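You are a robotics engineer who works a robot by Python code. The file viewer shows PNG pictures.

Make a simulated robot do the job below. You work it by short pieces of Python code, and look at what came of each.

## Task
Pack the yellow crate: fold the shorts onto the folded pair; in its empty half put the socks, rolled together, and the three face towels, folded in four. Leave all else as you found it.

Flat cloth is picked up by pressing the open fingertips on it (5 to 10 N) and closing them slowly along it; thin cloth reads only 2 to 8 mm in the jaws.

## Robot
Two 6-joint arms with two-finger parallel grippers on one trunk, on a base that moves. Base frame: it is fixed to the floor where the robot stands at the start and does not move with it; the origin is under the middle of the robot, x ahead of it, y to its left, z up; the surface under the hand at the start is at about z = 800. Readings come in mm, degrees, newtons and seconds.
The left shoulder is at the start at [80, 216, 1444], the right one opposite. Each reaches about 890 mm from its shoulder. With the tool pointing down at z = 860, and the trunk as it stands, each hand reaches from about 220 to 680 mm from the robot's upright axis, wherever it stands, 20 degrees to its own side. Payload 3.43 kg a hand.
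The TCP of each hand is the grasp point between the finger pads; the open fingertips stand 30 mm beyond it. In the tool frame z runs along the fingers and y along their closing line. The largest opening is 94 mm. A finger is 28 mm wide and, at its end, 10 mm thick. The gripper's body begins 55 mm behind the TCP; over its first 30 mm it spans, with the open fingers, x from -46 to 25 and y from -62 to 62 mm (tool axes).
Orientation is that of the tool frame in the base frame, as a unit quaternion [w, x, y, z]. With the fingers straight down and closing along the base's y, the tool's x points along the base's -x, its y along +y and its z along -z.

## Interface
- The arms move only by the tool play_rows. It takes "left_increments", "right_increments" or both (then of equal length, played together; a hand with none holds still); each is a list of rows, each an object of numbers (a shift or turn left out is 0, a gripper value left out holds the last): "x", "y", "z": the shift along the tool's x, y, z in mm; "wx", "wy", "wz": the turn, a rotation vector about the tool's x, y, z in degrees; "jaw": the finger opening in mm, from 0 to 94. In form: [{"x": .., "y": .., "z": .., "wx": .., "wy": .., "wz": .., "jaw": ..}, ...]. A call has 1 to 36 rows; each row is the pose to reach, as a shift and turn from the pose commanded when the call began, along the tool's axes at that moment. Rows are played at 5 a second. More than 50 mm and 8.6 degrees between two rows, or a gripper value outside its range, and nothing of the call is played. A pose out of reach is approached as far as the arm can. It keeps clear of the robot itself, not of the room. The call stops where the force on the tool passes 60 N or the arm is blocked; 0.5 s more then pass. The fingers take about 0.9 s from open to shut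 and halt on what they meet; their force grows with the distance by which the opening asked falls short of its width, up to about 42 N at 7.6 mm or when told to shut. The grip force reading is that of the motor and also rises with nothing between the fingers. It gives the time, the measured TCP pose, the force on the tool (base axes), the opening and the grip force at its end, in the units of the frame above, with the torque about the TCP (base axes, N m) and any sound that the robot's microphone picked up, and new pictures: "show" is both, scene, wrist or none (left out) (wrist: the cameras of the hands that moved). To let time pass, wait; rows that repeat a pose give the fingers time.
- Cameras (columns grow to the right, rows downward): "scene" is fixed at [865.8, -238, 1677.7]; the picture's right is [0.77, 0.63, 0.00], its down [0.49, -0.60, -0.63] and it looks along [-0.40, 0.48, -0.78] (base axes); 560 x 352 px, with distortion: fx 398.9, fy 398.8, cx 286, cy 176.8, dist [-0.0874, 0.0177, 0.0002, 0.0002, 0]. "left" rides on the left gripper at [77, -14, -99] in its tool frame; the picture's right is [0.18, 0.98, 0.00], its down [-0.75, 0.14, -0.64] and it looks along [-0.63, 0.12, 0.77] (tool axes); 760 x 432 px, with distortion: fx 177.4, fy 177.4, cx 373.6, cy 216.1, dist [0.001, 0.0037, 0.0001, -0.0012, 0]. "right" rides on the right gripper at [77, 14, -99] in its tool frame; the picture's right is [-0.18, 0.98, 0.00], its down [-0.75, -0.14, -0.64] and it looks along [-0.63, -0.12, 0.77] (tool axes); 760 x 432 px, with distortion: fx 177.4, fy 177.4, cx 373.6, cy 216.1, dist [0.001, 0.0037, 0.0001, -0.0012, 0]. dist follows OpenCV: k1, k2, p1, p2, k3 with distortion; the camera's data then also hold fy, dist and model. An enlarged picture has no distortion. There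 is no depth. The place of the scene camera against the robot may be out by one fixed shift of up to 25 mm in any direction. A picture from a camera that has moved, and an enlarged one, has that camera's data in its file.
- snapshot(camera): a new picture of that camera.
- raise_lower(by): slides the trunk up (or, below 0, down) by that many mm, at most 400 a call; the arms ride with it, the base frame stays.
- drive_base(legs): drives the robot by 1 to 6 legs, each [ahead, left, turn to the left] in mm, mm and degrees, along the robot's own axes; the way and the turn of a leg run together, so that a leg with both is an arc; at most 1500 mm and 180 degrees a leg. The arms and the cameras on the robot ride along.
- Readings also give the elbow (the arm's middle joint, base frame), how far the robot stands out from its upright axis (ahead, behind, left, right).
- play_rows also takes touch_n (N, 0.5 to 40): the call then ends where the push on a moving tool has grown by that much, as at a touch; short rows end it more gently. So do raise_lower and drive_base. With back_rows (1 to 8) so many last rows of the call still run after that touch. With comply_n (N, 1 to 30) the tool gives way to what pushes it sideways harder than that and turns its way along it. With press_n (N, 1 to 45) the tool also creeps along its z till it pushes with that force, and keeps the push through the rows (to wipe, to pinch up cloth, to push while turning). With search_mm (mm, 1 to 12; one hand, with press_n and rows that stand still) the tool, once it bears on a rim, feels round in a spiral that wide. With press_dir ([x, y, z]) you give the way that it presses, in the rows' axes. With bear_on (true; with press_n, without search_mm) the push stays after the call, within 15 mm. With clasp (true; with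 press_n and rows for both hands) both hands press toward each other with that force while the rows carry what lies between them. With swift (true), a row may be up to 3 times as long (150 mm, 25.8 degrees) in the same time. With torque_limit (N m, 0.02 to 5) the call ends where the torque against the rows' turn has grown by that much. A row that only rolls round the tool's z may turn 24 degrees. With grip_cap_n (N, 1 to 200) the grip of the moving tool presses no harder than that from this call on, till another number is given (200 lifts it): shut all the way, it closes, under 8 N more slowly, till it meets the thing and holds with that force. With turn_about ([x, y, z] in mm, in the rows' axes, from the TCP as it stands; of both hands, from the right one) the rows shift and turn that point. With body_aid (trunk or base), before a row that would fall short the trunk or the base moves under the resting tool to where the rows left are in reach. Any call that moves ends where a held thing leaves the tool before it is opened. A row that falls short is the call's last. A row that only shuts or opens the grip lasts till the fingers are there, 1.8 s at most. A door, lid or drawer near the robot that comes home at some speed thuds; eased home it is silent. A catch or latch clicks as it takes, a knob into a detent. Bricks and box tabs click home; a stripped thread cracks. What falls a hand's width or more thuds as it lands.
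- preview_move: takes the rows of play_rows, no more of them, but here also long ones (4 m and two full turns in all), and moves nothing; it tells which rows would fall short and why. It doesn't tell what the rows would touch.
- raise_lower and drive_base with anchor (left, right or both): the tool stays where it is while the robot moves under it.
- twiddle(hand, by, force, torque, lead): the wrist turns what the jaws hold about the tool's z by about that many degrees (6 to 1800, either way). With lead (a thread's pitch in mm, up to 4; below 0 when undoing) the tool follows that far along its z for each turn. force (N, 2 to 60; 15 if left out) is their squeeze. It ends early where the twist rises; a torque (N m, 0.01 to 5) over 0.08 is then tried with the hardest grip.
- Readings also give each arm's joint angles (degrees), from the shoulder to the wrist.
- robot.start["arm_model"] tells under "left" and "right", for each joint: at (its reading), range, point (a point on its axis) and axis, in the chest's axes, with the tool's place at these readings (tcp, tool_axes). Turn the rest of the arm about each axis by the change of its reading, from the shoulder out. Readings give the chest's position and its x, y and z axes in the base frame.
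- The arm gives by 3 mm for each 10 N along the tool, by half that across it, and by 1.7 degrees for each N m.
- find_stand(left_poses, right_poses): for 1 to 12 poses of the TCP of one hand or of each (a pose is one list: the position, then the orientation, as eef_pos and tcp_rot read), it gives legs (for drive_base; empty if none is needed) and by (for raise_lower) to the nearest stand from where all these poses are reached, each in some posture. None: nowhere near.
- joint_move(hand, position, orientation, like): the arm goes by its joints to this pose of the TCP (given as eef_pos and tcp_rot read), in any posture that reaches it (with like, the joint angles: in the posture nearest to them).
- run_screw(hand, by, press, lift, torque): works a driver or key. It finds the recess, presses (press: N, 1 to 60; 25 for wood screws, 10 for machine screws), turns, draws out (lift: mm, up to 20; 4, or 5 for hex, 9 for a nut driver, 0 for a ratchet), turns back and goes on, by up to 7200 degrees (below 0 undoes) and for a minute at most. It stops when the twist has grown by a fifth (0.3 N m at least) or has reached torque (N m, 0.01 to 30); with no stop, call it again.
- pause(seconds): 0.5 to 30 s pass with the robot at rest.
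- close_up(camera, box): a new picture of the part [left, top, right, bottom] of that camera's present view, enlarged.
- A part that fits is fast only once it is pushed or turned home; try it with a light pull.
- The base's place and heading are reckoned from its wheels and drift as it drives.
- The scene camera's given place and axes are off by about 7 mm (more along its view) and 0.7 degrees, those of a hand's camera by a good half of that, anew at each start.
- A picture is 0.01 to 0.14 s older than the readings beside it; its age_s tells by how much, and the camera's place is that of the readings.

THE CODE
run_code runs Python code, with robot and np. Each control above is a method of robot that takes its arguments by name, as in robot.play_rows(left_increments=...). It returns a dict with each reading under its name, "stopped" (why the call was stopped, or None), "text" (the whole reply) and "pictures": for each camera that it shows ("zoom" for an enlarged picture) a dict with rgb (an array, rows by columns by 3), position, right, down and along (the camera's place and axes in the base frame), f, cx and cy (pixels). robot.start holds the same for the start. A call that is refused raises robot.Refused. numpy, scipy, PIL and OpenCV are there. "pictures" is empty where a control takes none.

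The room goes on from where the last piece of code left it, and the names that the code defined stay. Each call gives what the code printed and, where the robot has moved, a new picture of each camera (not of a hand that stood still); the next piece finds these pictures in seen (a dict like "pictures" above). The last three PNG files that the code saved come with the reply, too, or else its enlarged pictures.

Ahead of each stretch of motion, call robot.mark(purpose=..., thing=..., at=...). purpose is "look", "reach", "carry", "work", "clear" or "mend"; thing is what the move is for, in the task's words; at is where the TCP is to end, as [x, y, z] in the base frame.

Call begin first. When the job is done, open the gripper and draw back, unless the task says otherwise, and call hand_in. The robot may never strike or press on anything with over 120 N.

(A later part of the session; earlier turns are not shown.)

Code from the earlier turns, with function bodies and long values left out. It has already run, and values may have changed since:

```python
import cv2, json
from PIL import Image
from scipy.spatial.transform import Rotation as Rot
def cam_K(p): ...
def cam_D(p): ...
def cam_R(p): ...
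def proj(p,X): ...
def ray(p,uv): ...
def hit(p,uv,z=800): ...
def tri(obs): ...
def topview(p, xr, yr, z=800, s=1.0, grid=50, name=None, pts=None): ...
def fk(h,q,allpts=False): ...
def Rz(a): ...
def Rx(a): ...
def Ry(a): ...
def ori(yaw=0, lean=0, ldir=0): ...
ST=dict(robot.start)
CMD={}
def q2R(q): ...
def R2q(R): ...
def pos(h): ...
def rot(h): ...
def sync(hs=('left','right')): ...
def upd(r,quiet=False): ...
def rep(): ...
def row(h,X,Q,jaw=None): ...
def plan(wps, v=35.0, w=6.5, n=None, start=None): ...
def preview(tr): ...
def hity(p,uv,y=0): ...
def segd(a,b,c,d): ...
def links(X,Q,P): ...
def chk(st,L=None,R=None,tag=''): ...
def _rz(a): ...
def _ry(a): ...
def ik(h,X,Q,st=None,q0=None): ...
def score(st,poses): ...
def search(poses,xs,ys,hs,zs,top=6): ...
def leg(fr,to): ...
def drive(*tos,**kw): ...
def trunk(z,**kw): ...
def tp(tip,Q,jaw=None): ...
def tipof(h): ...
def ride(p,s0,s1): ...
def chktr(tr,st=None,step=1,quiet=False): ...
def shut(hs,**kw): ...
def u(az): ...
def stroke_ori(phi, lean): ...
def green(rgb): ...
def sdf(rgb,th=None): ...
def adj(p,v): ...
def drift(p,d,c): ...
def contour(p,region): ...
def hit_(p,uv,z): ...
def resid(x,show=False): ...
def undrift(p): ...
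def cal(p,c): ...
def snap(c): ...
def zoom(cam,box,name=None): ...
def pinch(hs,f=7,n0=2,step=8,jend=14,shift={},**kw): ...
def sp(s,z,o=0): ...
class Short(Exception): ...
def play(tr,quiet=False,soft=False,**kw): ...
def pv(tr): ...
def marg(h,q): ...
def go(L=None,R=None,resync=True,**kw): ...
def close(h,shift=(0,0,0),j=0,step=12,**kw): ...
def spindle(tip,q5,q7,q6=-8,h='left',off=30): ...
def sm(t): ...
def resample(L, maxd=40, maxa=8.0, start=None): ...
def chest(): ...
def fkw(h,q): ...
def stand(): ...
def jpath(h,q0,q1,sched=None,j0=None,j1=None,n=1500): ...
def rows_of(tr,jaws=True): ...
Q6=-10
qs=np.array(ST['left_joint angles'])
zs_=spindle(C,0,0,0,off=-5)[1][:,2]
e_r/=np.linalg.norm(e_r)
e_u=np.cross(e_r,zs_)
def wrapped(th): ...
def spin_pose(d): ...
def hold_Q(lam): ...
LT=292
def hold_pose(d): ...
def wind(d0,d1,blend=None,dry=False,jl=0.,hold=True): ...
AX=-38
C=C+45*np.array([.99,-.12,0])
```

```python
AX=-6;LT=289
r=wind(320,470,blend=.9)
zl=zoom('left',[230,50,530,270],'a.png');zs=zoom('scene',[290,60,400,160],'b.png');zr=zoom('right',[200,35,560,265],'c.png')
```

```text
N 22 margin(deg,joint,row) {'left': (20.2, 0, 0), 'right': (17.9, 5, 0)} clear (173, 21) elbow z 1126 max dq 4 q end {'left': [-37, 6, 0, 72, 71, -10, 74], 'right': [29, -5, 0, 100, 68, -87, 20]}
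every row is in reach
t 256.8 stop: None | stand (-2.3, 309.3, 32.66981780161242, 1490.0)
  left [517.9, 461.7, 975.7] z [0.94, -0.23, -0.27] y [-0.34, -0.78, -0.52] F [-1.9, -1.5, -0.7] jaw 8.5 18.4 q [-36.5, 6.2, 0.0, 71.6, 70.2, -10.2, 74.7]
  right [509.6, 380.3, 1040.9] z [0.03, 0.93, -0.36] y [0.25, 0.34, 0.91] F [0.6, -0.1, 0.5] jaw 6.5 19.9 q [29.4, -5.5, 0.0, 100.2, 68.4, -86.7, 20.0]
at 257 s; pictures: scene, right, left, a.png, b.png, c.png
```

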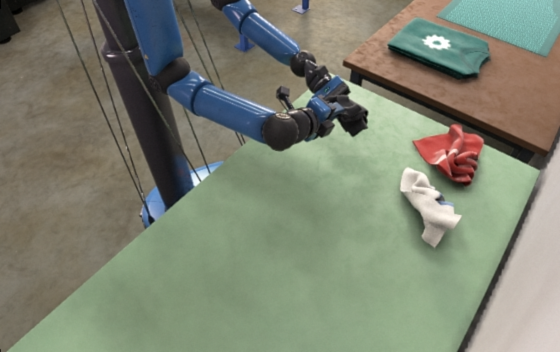

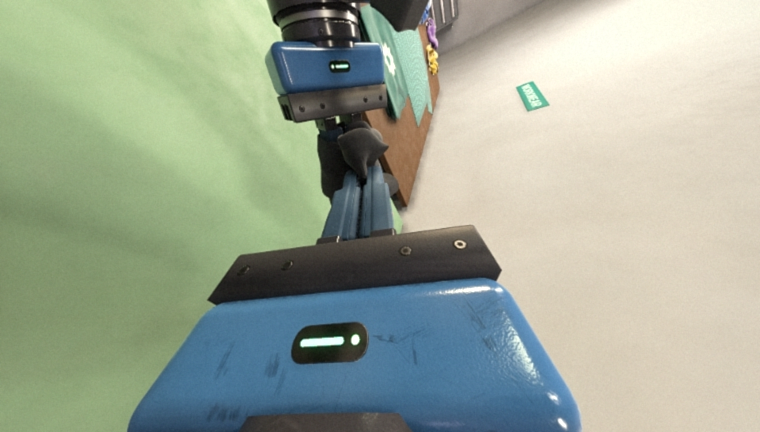

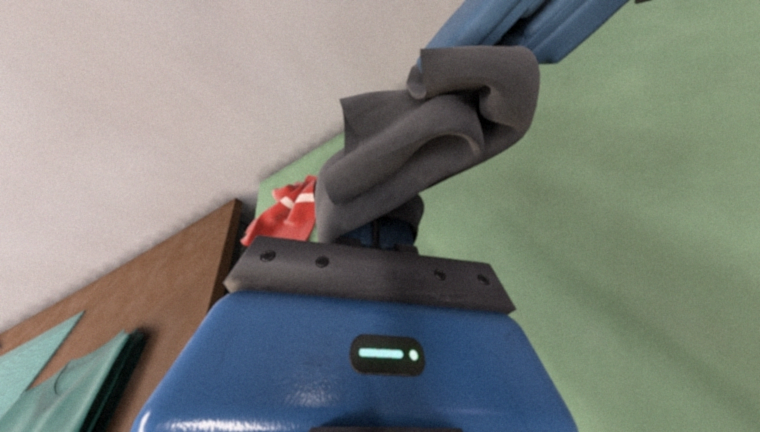

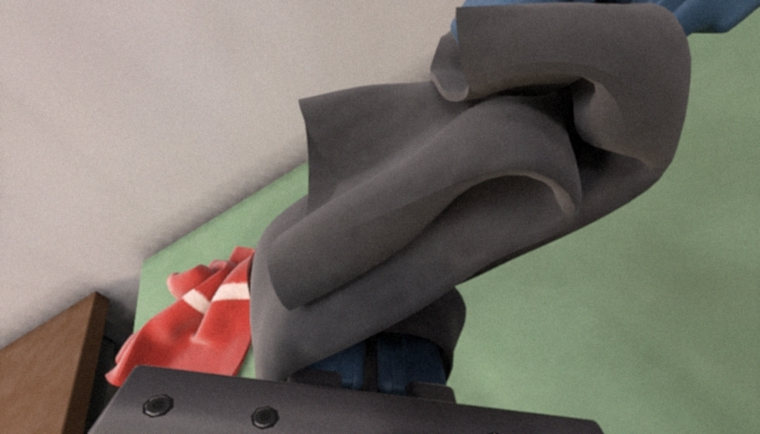

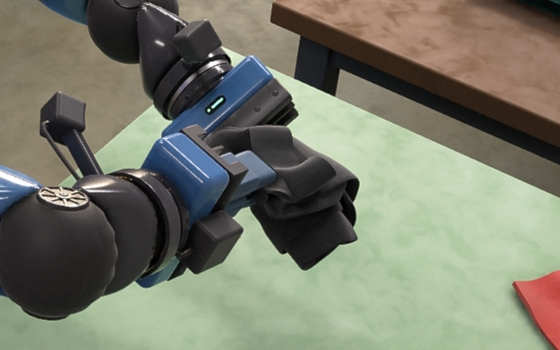

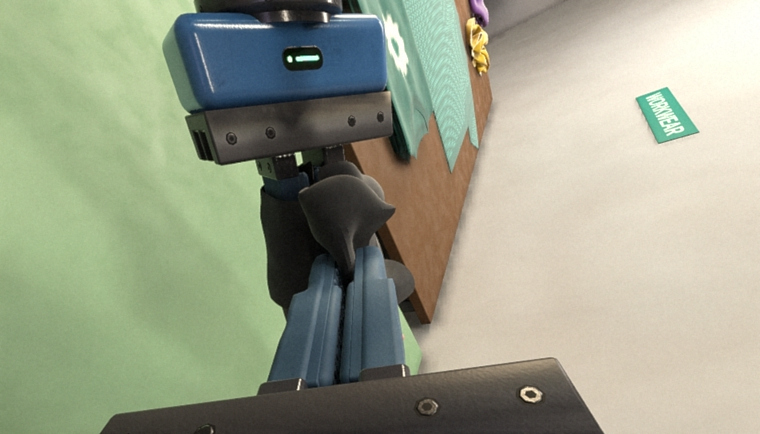

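```python
a,Q=pos('right'),rot('right')
robot.mark(purpose='clear',thing='socks',at=(a-Q[:,2]*70).round().tolist())
go(R=[(a-Q[:,2]*6,None,40)],n=4,quiet=True)
r=go(R=[(a-Q[:,2]*50,None,60),(a-Q[:,2]*75+zs_*45-e_u*15,hold_Q(72),90)],v=25)
zl=zoom('left',[200,20,560,270],'a.png');zs=zoom('scene',[290,70,400,170],'b.png');zr=zoom('right',[200,35,560,265],'c.png')
```

```text
N 6 margin(deg,joint,row) {'right': (17.6, 5, 3)} clear (189, 0) elbow z 1126 max dq 5 q end {'right': [42, 1, 0, 92, 73, -97, 14]}
t 259.8 stop: None | stand (-2.5, 309.5, 32.66981780161242, 1490.0)
  left [517.7, 462.1, 975.7] z [0.94, -0.23, -0.27] y [-0.34, -0.79, -0.52] F [-0.2, 0.2, -0.4] jaw 8.5 19.1 q [-36.5, 6.2, 0.0, 71.6, 70.5, -10.3, 74.6]
  right [546.5, 305.6, 1043.5] z [0.06, 0.95, -0.3] y [0.25, 0.28, 0.93] F [1.1, 0.1, 0.4] jaw 90.4 0.0 q [42.4, 0.4, 0.0, 92.1, 72.7, -96.8, 13.9]
at 260 s; pictures: scene, right, a.png, b.png, c.png
```

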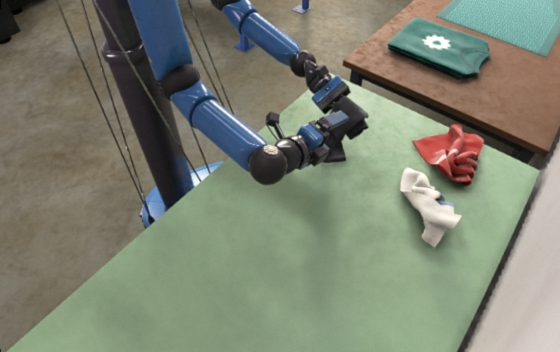

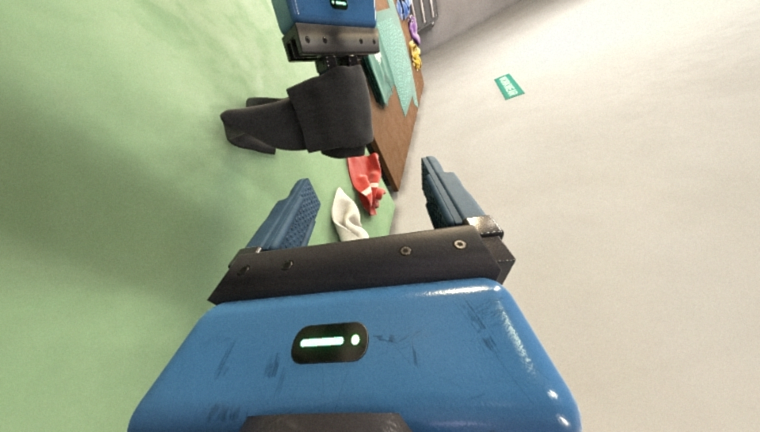

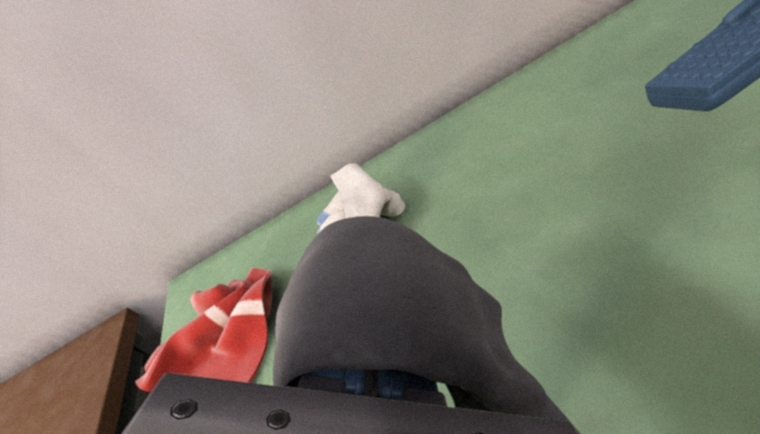

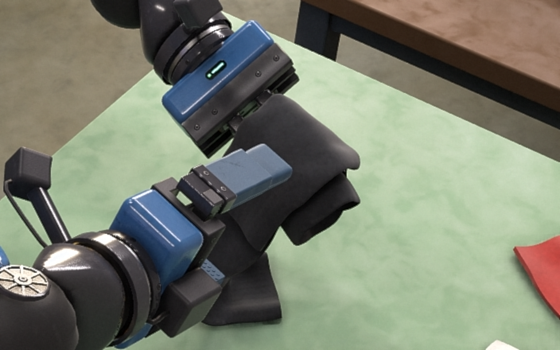

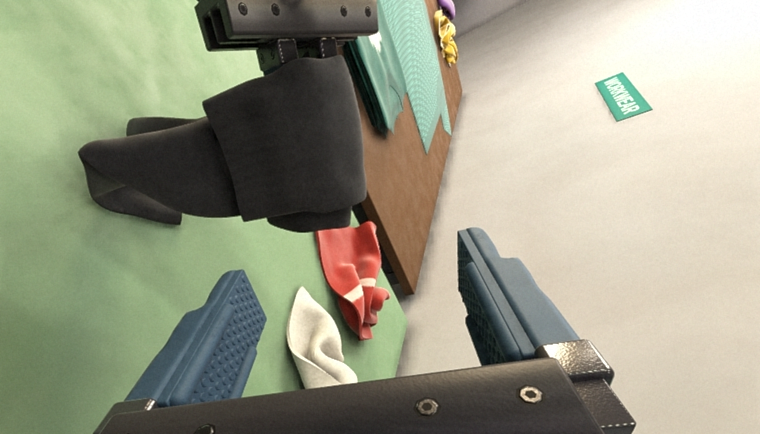

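```python
zs=zoom('scene',[305,90,385,170],'a.png');zr=zoom('right',[210,50,390,170],'b.png')
pl=snap('left');Image.fromarray(pl['rgb']).save('c.png')
```

```text
at 260 s; pictures: a.png, b.png, c.png
```

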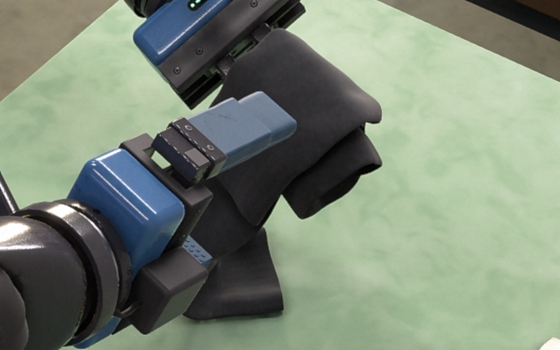

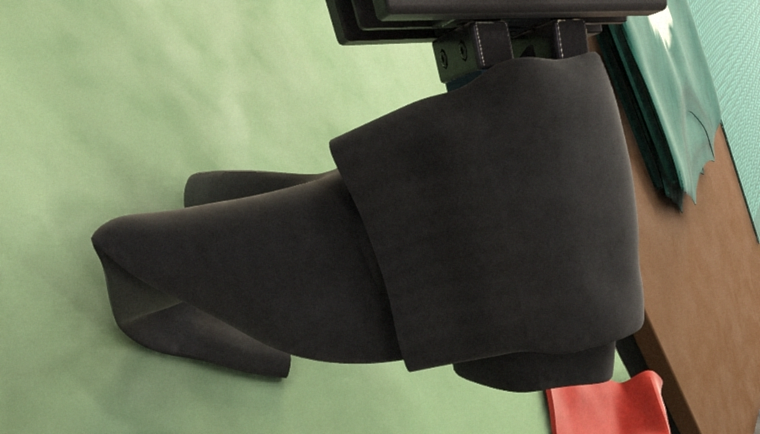

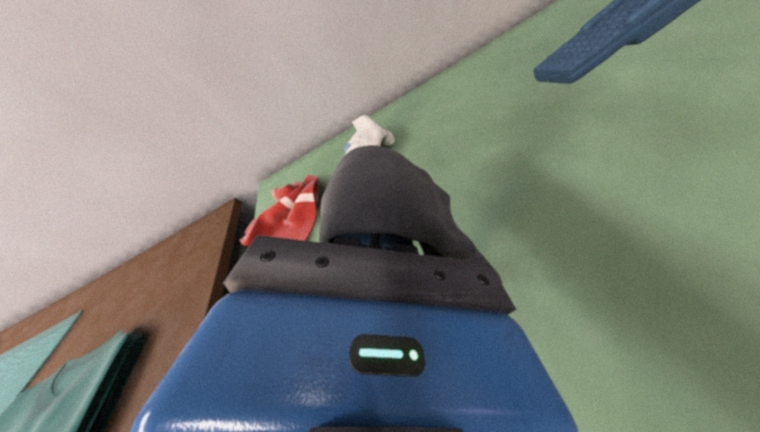

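```python
for n_,a_,b_ in(('A',(288,378),(284,314)),('B',(93,238),(187,316)),('B2',(120,325),(187,316)),('A2',(120,325),(284,314)),('outer cuff far',(408,371),(258,227)),('outer top far',(642,325),(381,120)),('core far low',(456,368),(300,217)),('core far up',(612,378),(381,165)),('near top',(597,55),(277,27))):
    X,e=tri([(zr,a_),(zs,b_)]);d=X-C;print(n_,X,e,'ax,right,up',np.array([d@zs_,d@e_r,d@e_u]))
print(tipof('left'))
```

```text
A [529.8 468.2 796.2] [1.4, 1.4] ax,right,up [  55.5   -7.4 -173.4]
B [437.4 500.1 704.6] [5.2, 5.2] ax,right,up [ -17.9  -27.4 -283.7]
B2 [475.  428.3 787.7] [1.2, 1.2] ax,right,up [   9.1   39.1 -192.5]
A2 [484.5 519.8 690.3] [27.5, 27.5] ax,right,up [  28.4  -52.9 -288. ]
outer cuff far [530.2 408.2 928.6] [0.0, 0.0] ax,right,up [ 34.2  52.1 -42.5]
outer top far [566.7 473.7 990.3] [0.1, 0.1] ax,right,up [ 48.1 -17.5  23.8]
core far low [544.  435.1 925.1] [0.2, 0.2] ax,right,up [ 45.1  23.7 -43.7]
core far up [578.8 459.  973.1] [0.9, 0.9] ax,right,up [65.3 -4.4 10.1]
near top [ 482.7  485.2 1010.7] [0.1, 0.1] ax,right,up [-39.1 -18.3  25.2]
[545.8 455.2 967.7]
at 260 s; pictures: none, as the robot has not moved
```

```python
robot.mark(purpose='work',thing='socks',at=spin_pose(649)[0].round().tolist())
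r=wind(470,649,blend=.5,hold=False)
zl=zoom('left',[200,20,560,270],'a.png');zs=zoom('scene',[305,90,385,170],'b.png');zr=zoom('right',[210,40,410,190],'c.png')
```

```text
N 26 margin(deg,joint,row) {'left': (6.0, 4, 25)} clear (251, 25) elbow z 1128 max dq 4 q end {'left': [-39, 7, 0, 66, 158, -10, 166]}
every row is in reach
t 265.5 stop: None | stand (-2.1, 309.4, 32.66981780161242, 1490.0)
  left [518.0, 461.4, 977.3] z [0.98, -0.17, -0.14] y [0.22, 0.79, 0.57] F [-1.6, -1.1, -1.5] jaw 8.5 19.2 q [-38.6, 6.6, 0.0, 66.4, 156.7, -9.8, 167.3]
  right [547.0, 305.6, 1043.0] z [0.06, 0.95, -0.3] y [0.25, 0.28, 0.93] F [1.2, -0.9, 0.6] jaw 90.4 0.1 q [42.4, 0.5, 0.0, 92.1, 72.6, -96.8, 13.9]
at 266 s; pictures: scene, left, a.png, b.png, c.png
```

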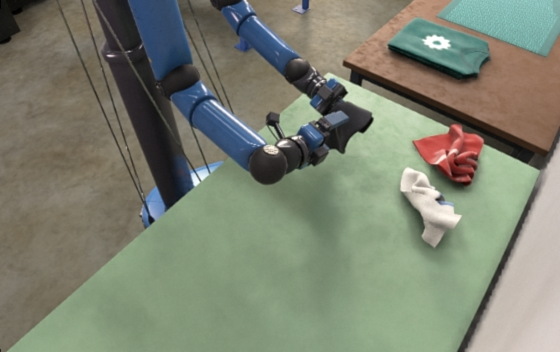

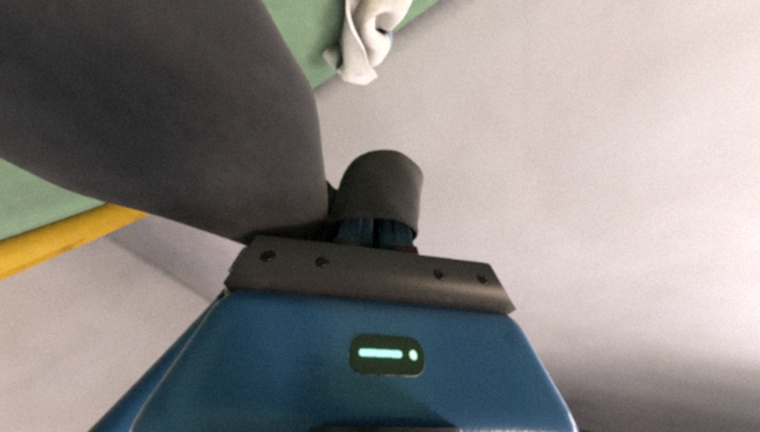

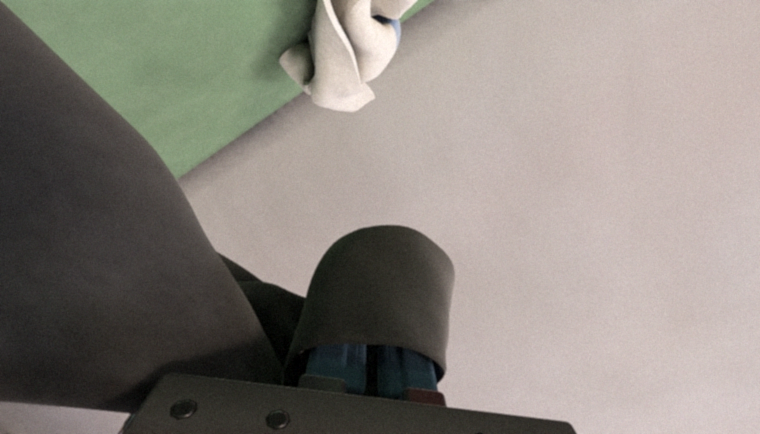

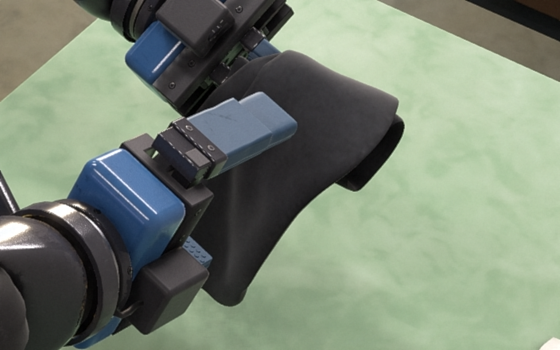

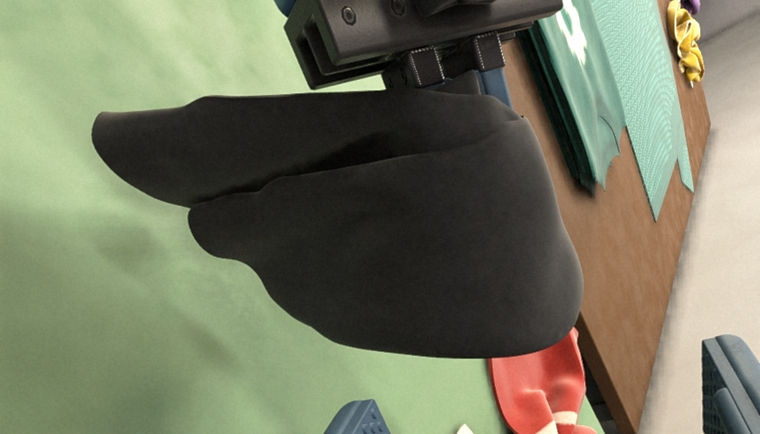

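```python
def planeview(p,O,ex,ey,xr,yr,s=3,grid=20,name=None):
    H=int((yr[1]-yr[0])*s);W=int((xr[1]-xr[0])*s)
    a=xr[0]+(np.arange(W)+.5)/s;b=yr[1]-(np.arange(H)+.5)/s;A_,B_=np.meshgrid(a,b)
    uv=proj(p,O+A_.reshape(-1,1)*ex+B_.reshape(-1,1)*ey);uv=np.nan_to_num(uv,nan=-100).clip(-1000,5000).reshape(H,W,2).astype(np.float32)
    im=cv2.remap(p['rgb'],uv[...,0],uv[...,1],cv2.INTER_CUBIC);ov=im.copy()
    for x in range(int(np.ceil(xr[0]/grid))*grid,int(xr[1]),grid): c=int((x-xr[0])*s);cv2.line(ov,(c,0),(c,H),(255,255,255),1);cv2.putText(im,str(x),(c+2,12),0,.4,(0,255,255),1);cv2.putText(ov,str(x),(c+2,12),0,.4,(0,255,255),1)
    for y in range(int(np.ceil(yr[0]/grid))*grid,int(yr[1]),grid): r_=int((yr[1]-y)*s);cv2.line(ov,(0,r_),(W,r_),(255,255,255),1);cv2.putText(im,str(y),(2,r_-2),0,.4,(255,255,0),1);cv2.putText(ov,str(y),(2,r_-2),0,.4,(255,255,0),1)
    im=cv2.addWeighted(ov,.25,im,.75,0)
    if name: Image.fromarray(im).save(name)
    return im
def gam(p,g=.55):
    q=dict(p);q['rgb']=(255*(p['rgb']/255.)**g).astype(np.uint8);return q
ax_=rot('left')[:,2];er=np.cross(ax_,[0,0,1]);er/=np.linalg.norm(er);eu=np.cross(er,ax_);T=tipof('left');print(T,ax_,er,eu)
zr=zoom('right',[190,30,420,200]);zs=zoom('scene',[305,90,385,170])
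planeview(gam(zr),T+er*28,ax_,eu,(-120,80),(-190,60),name='a.png');planeview(gam(zs),T+er*28,ax_,eu,(-120,80),(-190,60),name='b.png');
```

```text
[547.3 456.4 973.1] [ 1.  -0.2 -0.1] [-0.2 -1.   0. ] [ 0.1 -0.   1. ]
at 269 s; pictures: a.png, b.png
```

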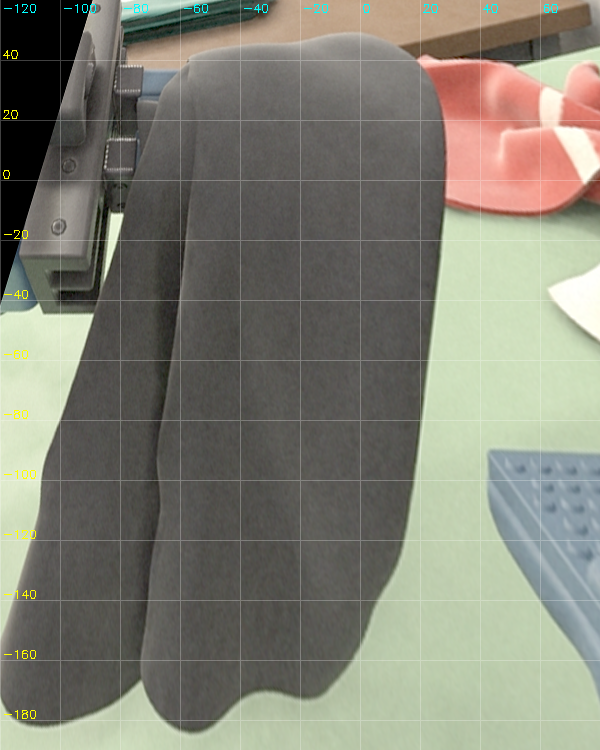

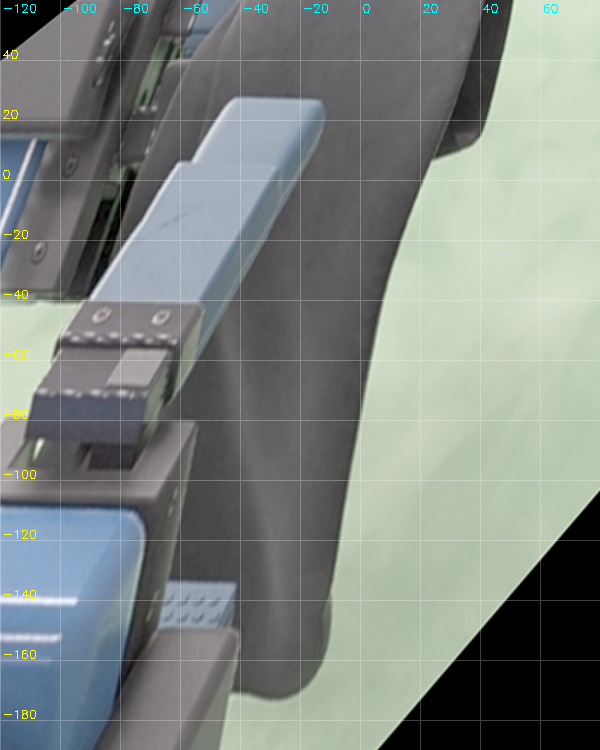

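```python
def hq(lam):
    z=-np.cos(np.radians(lam))*eu-np.sin(np.radians(lam))*er;x=-ax_;return np.c_[x,np.cross(z,x),z]
Qg=hq(82);Gp=T+ax_*10-eu*2
robot.mark(purpose='reach',thing='socks',at=(Gp-Qg[:,2]*14).round().tolist())
r=go(R=[tp(Gp-Qg[:,2]*75,Qg,94),tp(Gp+Qg[:,2]*16,Qg,94)],v=20)
zl=zoom('left',[200,20,560,270],'a.png');zs=zoom('scene',[305,90,385,170],'b.png');zr=zoom('right',[210,60,520,270],'c.png')
```

```text
N 10 margin(deg,joint,row) {'right': (19.7, 5, 0)} clear (125, 9) elbow z 1127 max dq 5 q end {'right': [21, 3, 0, 69, 88, -69, -8]}
t 271.0 stop: None | stand (-2.3, 309.5, 32.66981780161242, 1490.0)
  left [518.0, 461.6, 976.8] z [0.98, -0.17, -0.14] y [0.22, 0.79, 0.57] F [-1.4, -1.4, -1.6] jaw 8.5 19.8 q [-38.6, 6.7, 0.0, 66.2, 156.7, -9.8, 167.2]
  right [554.6, 441.0, 971.8] z [0.14, 0.98, -0.14] y [0.16, 0.12, 0.98] F [1.6, -0.7, -0.2] jaw 93.8 0.0 q [21.4, 3.5, 0.0, 69.2, 87.9, -69.1, -7.4]
at 271 s; pictures: scene, right, a.png, b.png, c.png
```

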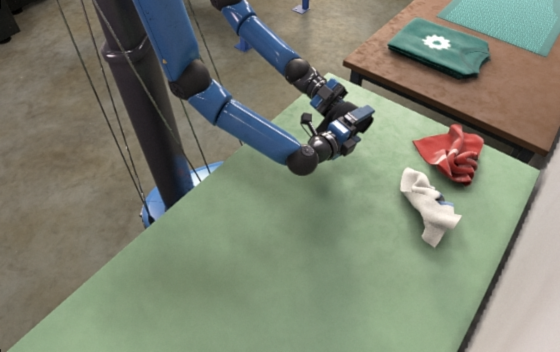

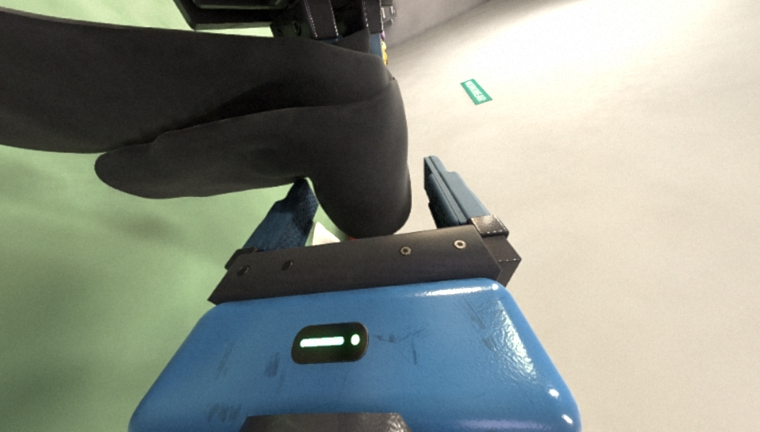

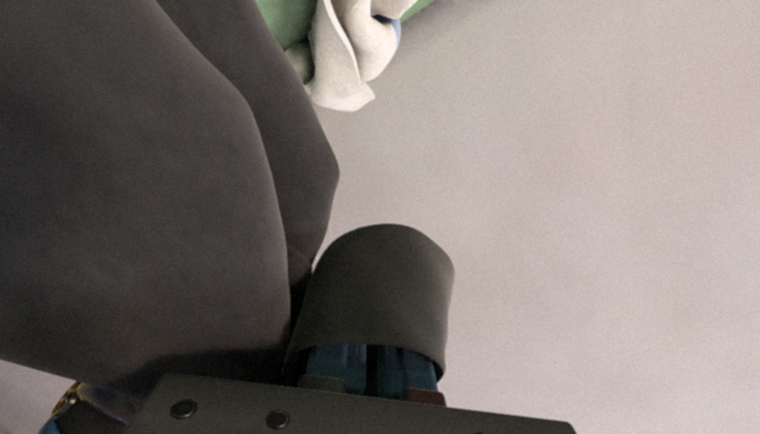

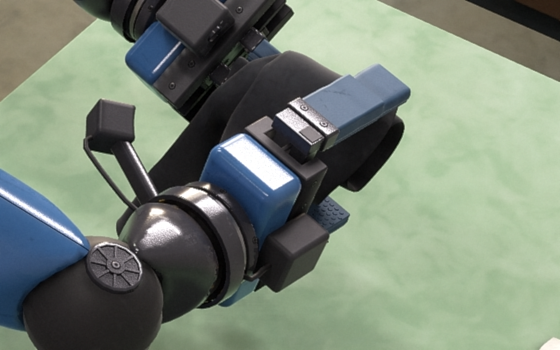

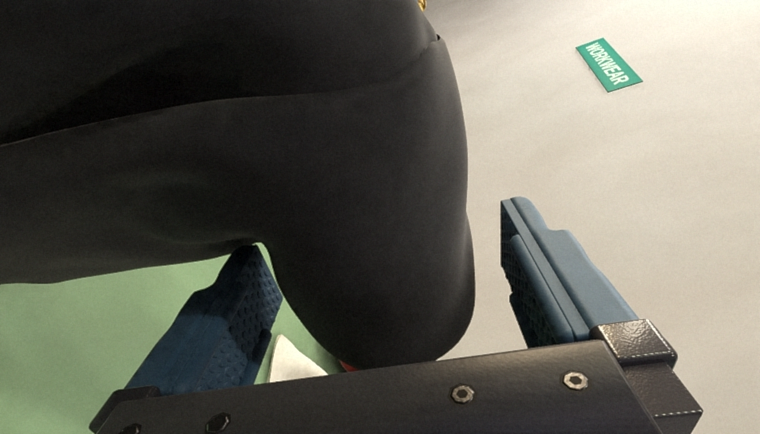

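```python
Gm=T-ax_*26-eu*0
robot.mark(purpose='mend',thing='socks',at=(Gm-Qg[:,2]*10).round().tolist())
r=go(R=[tp(Gp-Qg[:,2]*40,Qg,94),tp(Gm-Qg[:,2]*58+ax_*8,Qg,94),tp(Gm-Qg[:,2]*35,Qg,94),tp(Gm+Qg[:,2]*22,Qg,94)],v=20,minc=85)
zl=zoom('left',[200,20,560,270],'a.png');zs=zoom('scene',[305,90,385,170],'b.png');zr=zoom('right',[210,60,520,270],'c.png')
```

```text
N 11 margin(deg,joint,row) {'right': (35.9, 5, 4)} clear (94, 10) elbow z 1126 max dq 5 q end {'right': [18, -2, 0, 77, 88, -65, -5]}
t 273.9 stop: None | stand (-2.1, 309.6, 32.66981780161242, 1490.0)
  left [518.1, 461.6, 976.7] z [0.98, -0.17, -0.14] y [0.22, 0.79, 0.57] F [-1.2, -0.5, -0.7] jaw 8.5 19.1 q [-38.6, 6.6, 0.0, 66.2, 156.7, -9.8, 167.3]
  right [520.9, 453.1, 977.9] z [0.15, 0.98, -0.14] y [0.16, 0.12, 0.98] F [0.5, -2.0, -0.8] jaw 93.8 0.1 q [17.9, -2.2, 0.0, 76.9, 88.1, -65.4, -5.1]
at 274 s; pictures: scene, right, a.png, b.png, c.png
```

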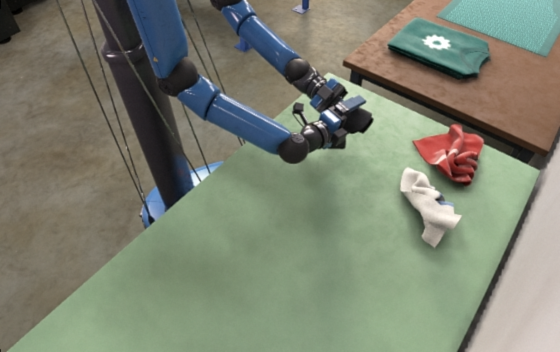

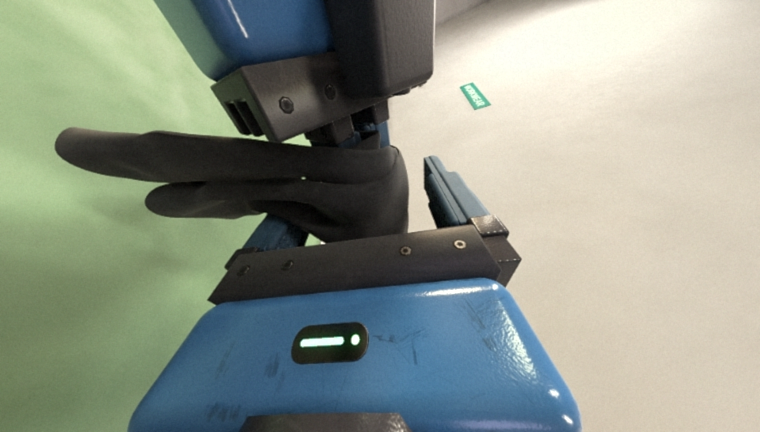

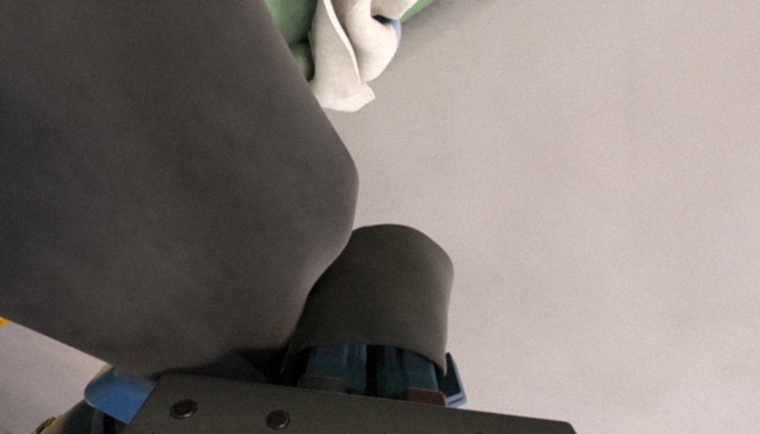

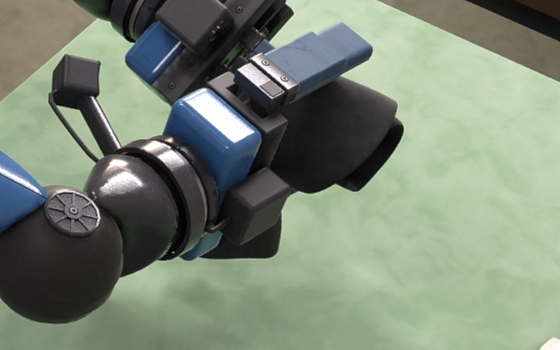

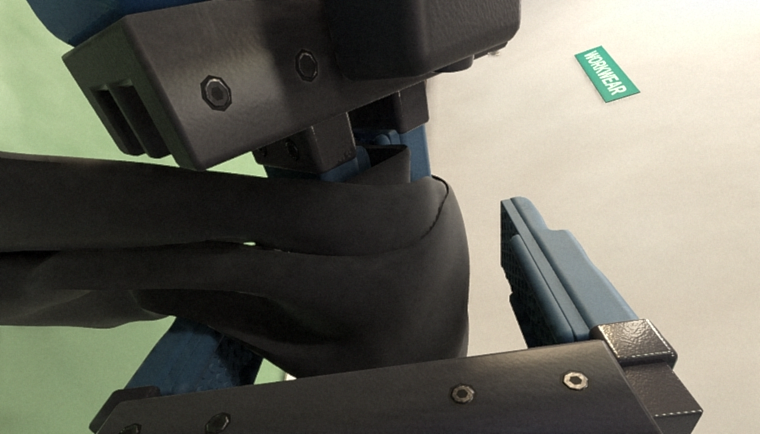

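```python
robot.mark(purpose='work',thing='socks',at=pos('right').round().tolist())
r=robot.play_rows(right_increments=[{'jaw':70.},{'jaw':0.},{'jaw':0.}],grip_cap_n=3);upd(r);CMD['right'][2]=0.
zs=zoom('scene',[305,90,385,170],'b.png');zr=zoom('right',[210,60,520,270],'c.png');zl=zoom('left',[200,20,560,270],'a.png')
```

```text
t 277.0 stop: None | stand (-2.2, 309.5, 32.66981780161242, 1490.0)
  left [518.5, 461.3, 978.0] z [0.98, -0.17, -0.14] y [0.22, 0.79, 0.57] F [-1.3, -0.5, 2.5] jaw 8.5 18.9 q [-38.6, 6.6, 0.0, 66.4, 156.5, -9.7, 167.6]
  right [520.3, 453.0, 977.5] z [0.16, 0.98, -0.14] y [0.16, 0.11, 0.98] F [1.7, -1.1, -0.3] jaw 64.3 2.7 q [17.8, -2.6, 0.0, 77.1, 88.4, -64.7, -5.5]
at 277 s; pictures: scene, right, b.png, c.png, a.png
```

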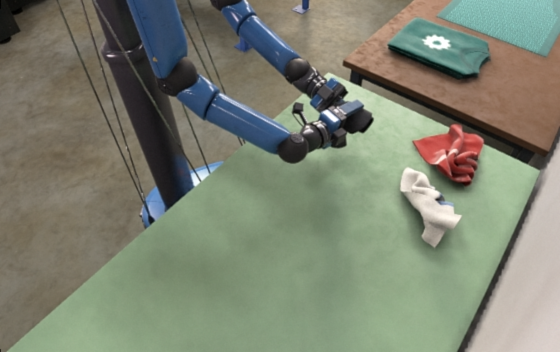

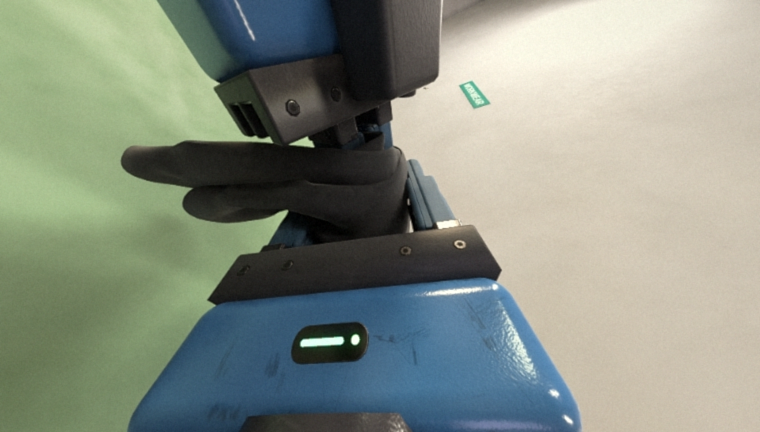

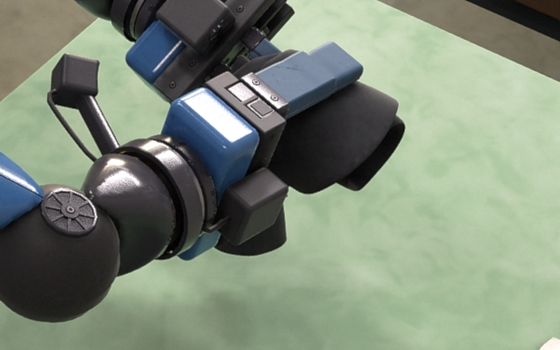

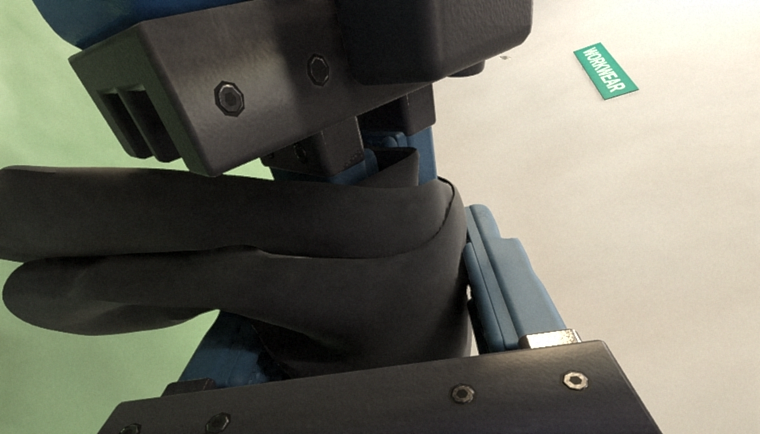

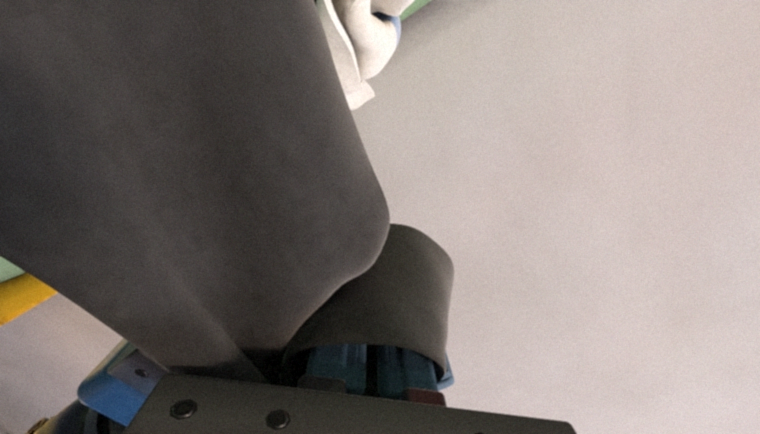

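```python
sync();T=tipof('left');ql=np.array(ST['left_joint angles'])
r=go(L=[(pos('left'),None,14)],R=[(pos('right')-eu*3,None,0)],n=4,minc=85,minm=0)
def withdraw(d,dq=(0,0)):
    sync(['left']);ql=np.array(ST['left_joint angles'])
    X,Q,q=spindle(tipof('left')-rot('left')[:,2]*d,ql[4]+dq[0],ql[6]+dq[1],ql[5]);tr={'left':resample(jpath('left',ql,q),maxd=8,maxa=3)};t=pv(tr);print(t)
    if 'every' in t: return play(tr,soft=True)
r=withdraw(30,(0,-4))
zs=zoom('scene',[305,90,385,170],'b.png');zr=zoom('right',[210,60,520,270],'c.png');zl=zoom('left',[200,20,560,270],'a.png')
```

```text
N 4 margin(deg,joint,row) {'left': (4.8, 6, 3), 'right': (50.3, 5, 0)} clear (92, 0) elbow z 1126 max dq 0 q end {'left': [-39, 7, 0, 66, 157, -10, 167], 'right': [18, -2, 0, 76, 89, -65, -6]}
t 278.8 stop: None | stand (-2.2, 309.5, 32.66981780161242, 1490.0)
  left [518.4, 461.6, 976.8] z [0.98, -0.17, -0.14] y [0.22, 0.79, 0.57] F [-2.3, 0.3, -1.1] jaw 11.6 0.1 q [-38.5, 6.7, 0.0, 66.1, 156.5, -10.0, 167.6]
  right [520.4, 452.8, 975.4] z [0.16, 0.98, -0.14] y [0.16, 0.11, 0.98] F [1.7, -3.2, 0.2] jaw 64.6 3.7 q [17.8, -2.4, 0.0, 76.5, 88.7, -64.8, -6.1]
every row is in reach
t 281.2 stop: None | stand (-2.2, 309.5, 32.66981780161242, 1490.0)
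  left [488.4, 466.1, 979.8] z [0.98, -0.16, -0.12] y [0.2, 0.75, 0.63] F [-2.3, -1.9, -1.6] jaw 13.9 0.0 q [-38.6, 1.4, 0.0, 72.5, 159.7, -9.6, 160.4]
  right [520.7, 452.8, 975.2] z [0.15, 0.98, -0.13] y [0.16, 0.11, 0.98] F [2.0, -1.5, 2.4] jaw 60.2 1.6 q [17.9, -2.1, 0.0, 76.0, 88.8, -65.2, -6.4]
at 282 s; pictures: scene, right, left, b.png, c.png, a.png
```

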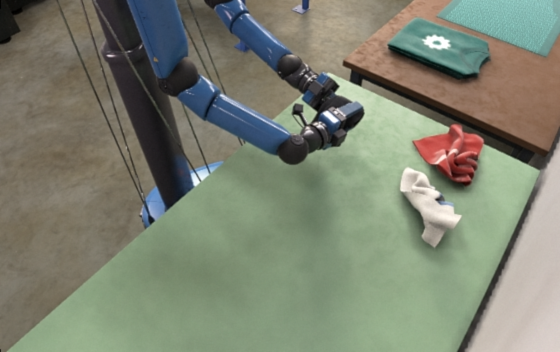

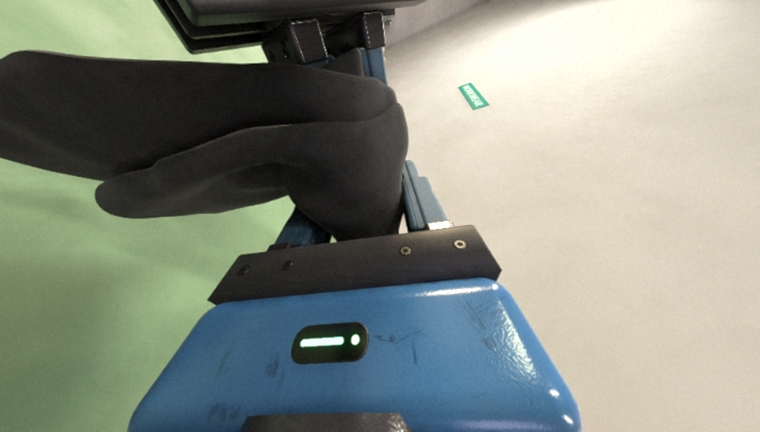

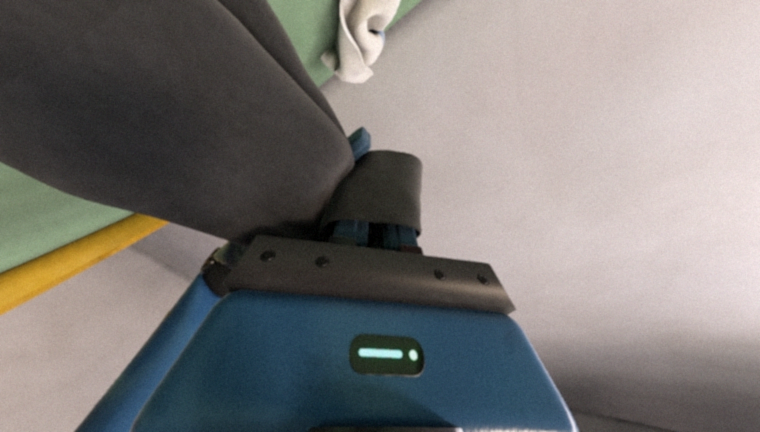

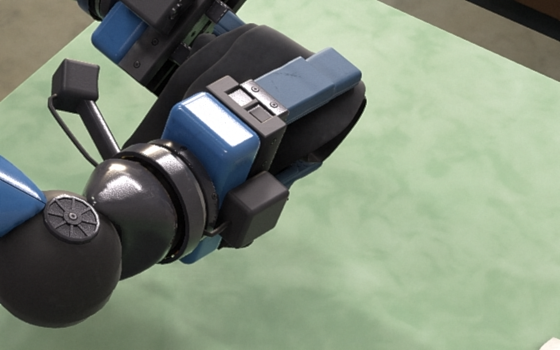

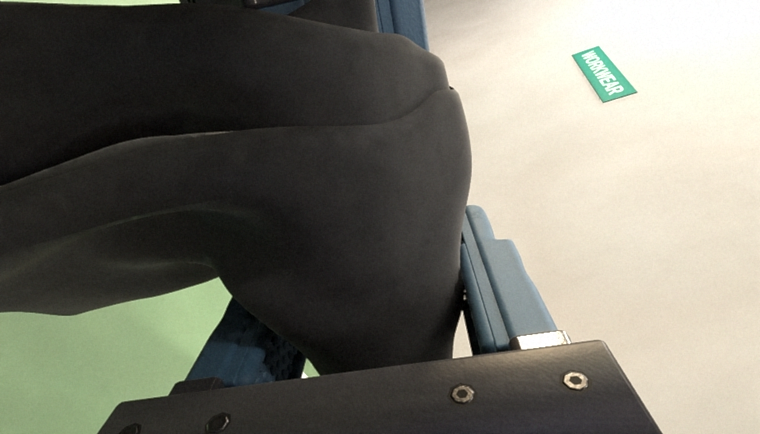

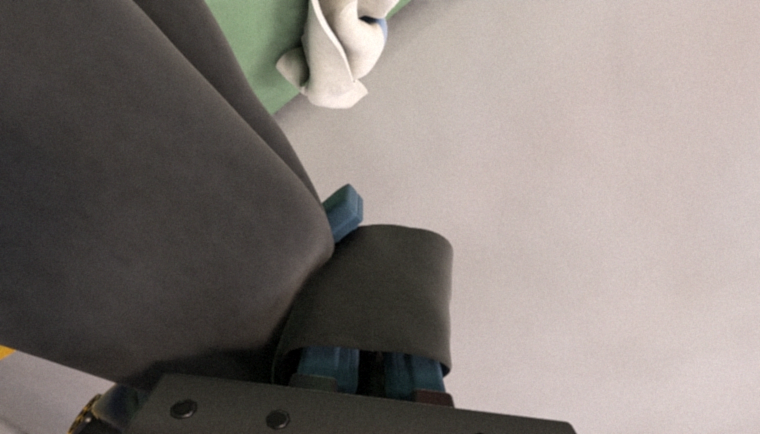

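```python
r=withdraw(8,(-2,0))
r=robot.play_rows(right_increments=[{'jaw':0.},{'jaw':0.},{'jaw':0.}],grip_cap_n=20);upd(r)
zs=zoom('scene',[305,90,385,170],'b.png');zr=zoom('right',[210,30,520,270],'c.png');zl=zoom('left',[200,20,560,270],'a.png')
```

```text
every row is in reach
t 284.9 stop: None | stand (-2.3, 309.5, 32.66981780161242, 1490.0)
  left [481.4, 467.2, 980.1] z [0.98, -0.16, -0.12] y [0.2, 0.73, 0.65] F [1.0, -1.3, -5.2] jaw 13.9 0.2 q [-38.4, 0.3, 0.0, 73.7, 157.9, -10.0, 160.2]
  right [519.4, 453.0, 975.6] z [0.15, 0.98, -0.14] y [0.16, 0.11, 0.98] F [0.7, -0.7, 4.1] jaw 56.8 1.8 q [17.8, -2.3, 0.0, 76.4, 88.6, -65.2, -6.0]
t 285.8 stop: None | stand (-2.2, 309.5, 32.66981780161242, 1490.0)
  left [481.2, 467.3, 979.6] z [0.98, -0.16, -0.12] y [0.2, 0.73, 0.65] F [1.5, -1.2, -5.0] jaw 11.9 0.0 q [-38.4, 0.2, 0.0, 73.7, 157.9, -9.7, 160.4]
  right [519.2, 452.8, 976.1] z [0.15, 0.98, -0.13] y [0.15, 0.11, 0.98] F [-0.8, -1.7, 4.6] jaw 51.0 17.6 q [17.9, -2.4, 0.0, 76.4, 88.9, -65.2, -6.4]
at 286 s; pictures: scene, right, left, b.png, c.png, a.png
```

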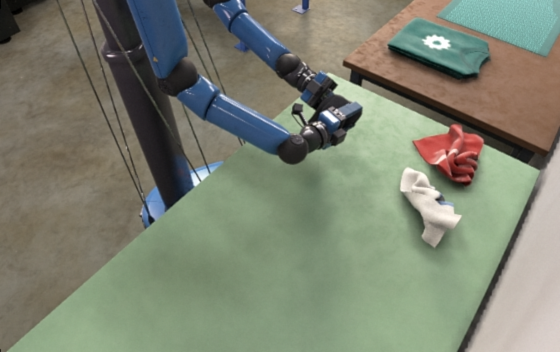

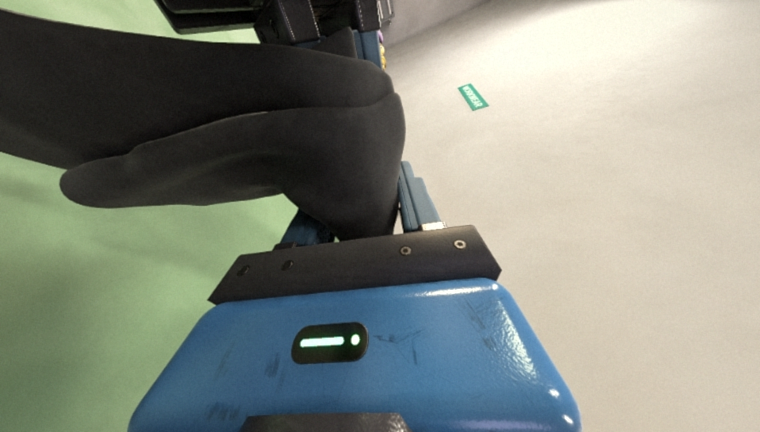

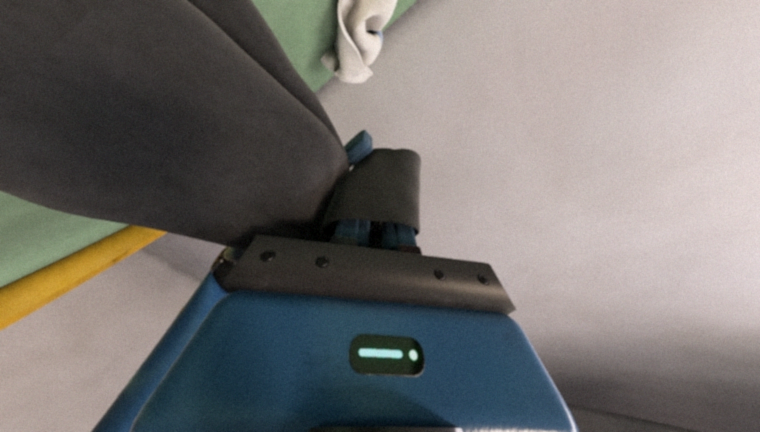

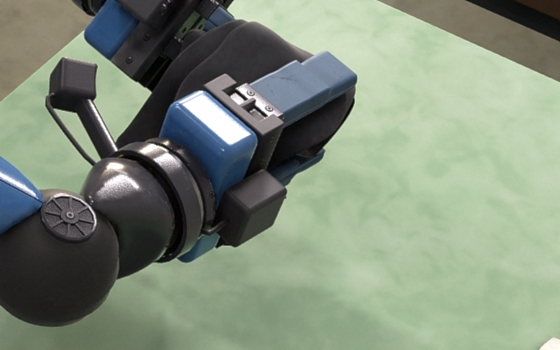

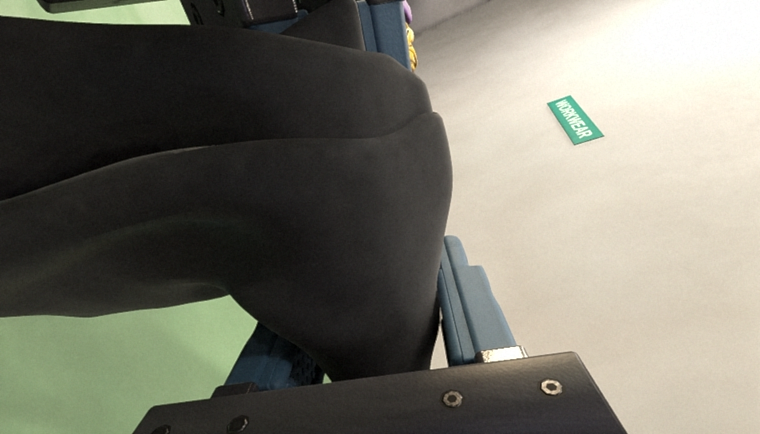

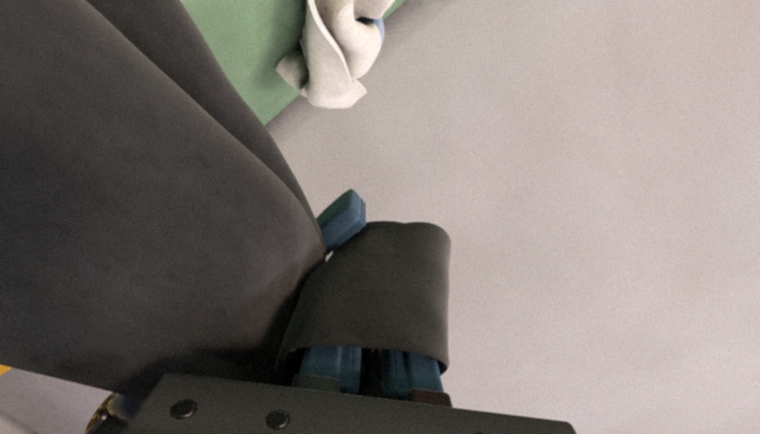

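```python
a=pos('left');Q=rot('left')
sync();r=play(plan({'left':[(a-Q[:,2]*7-eu*2,None,12)]},n=5),soft=True)
r=robot.pause(seconds=.6);upd(r)
zs=zoom('scene',[305,90,385,170],'b.png');zr=zoom('right',[210,30,520,270],'c.png');zl=zoom('left',[200,20,560,270],'a.png')
```

```text
t 288.1 stop: None | stand (-2.2, 309.5, 32.66981780161242, 1490.0)
  left [473.0, 468.7, 980.5] z [0.98, -0.16, -0.12] y [0.2, 0.73, 0.66] F [-3.2, -0.5, -2.1] jaw 11.2 0.0 q [-38.3, -1.1, 0.0, 75.3, 156.7, -9.9, 161.2]
  right [520.9, 452.5, 975.0] z [0.16, 0.98, -0.14] y [0.16, 0.12, 0.98] F [4.3, -1.7, 0.7] jaw 28.2 2.7 q [17.9, -2.3, 0.0, 76.4, 88.4, -65.0, -6.1]
t 288.7 stop: None | stand (-2.2, 309.5, 32.66981780161242, 1490.0)
  left [472.4, 468.8, 979.6] z [0.98, -0.16, -0.12] y [0.2, 0.73, 0.66] F [-4.3, 1.4, -2.0] jaw 10.9 0.1 q [-38.3, -1.2, 0.0, 75.3, 156.6, -9.8, 161.3]
  right [521.2, 453.2, 975.1] z [0.16, 0.98, -0.14] y [0.16, 0.11, 0.98] F [4.1, -1.4, 1.4] jaw 17.0 8.6 q [17.8, -2.3, 0.0, 76.3, 88.8, -64.6, -6.3]
at 289 s; pictures: scene, right, left, b.png, c.png, a.png
```

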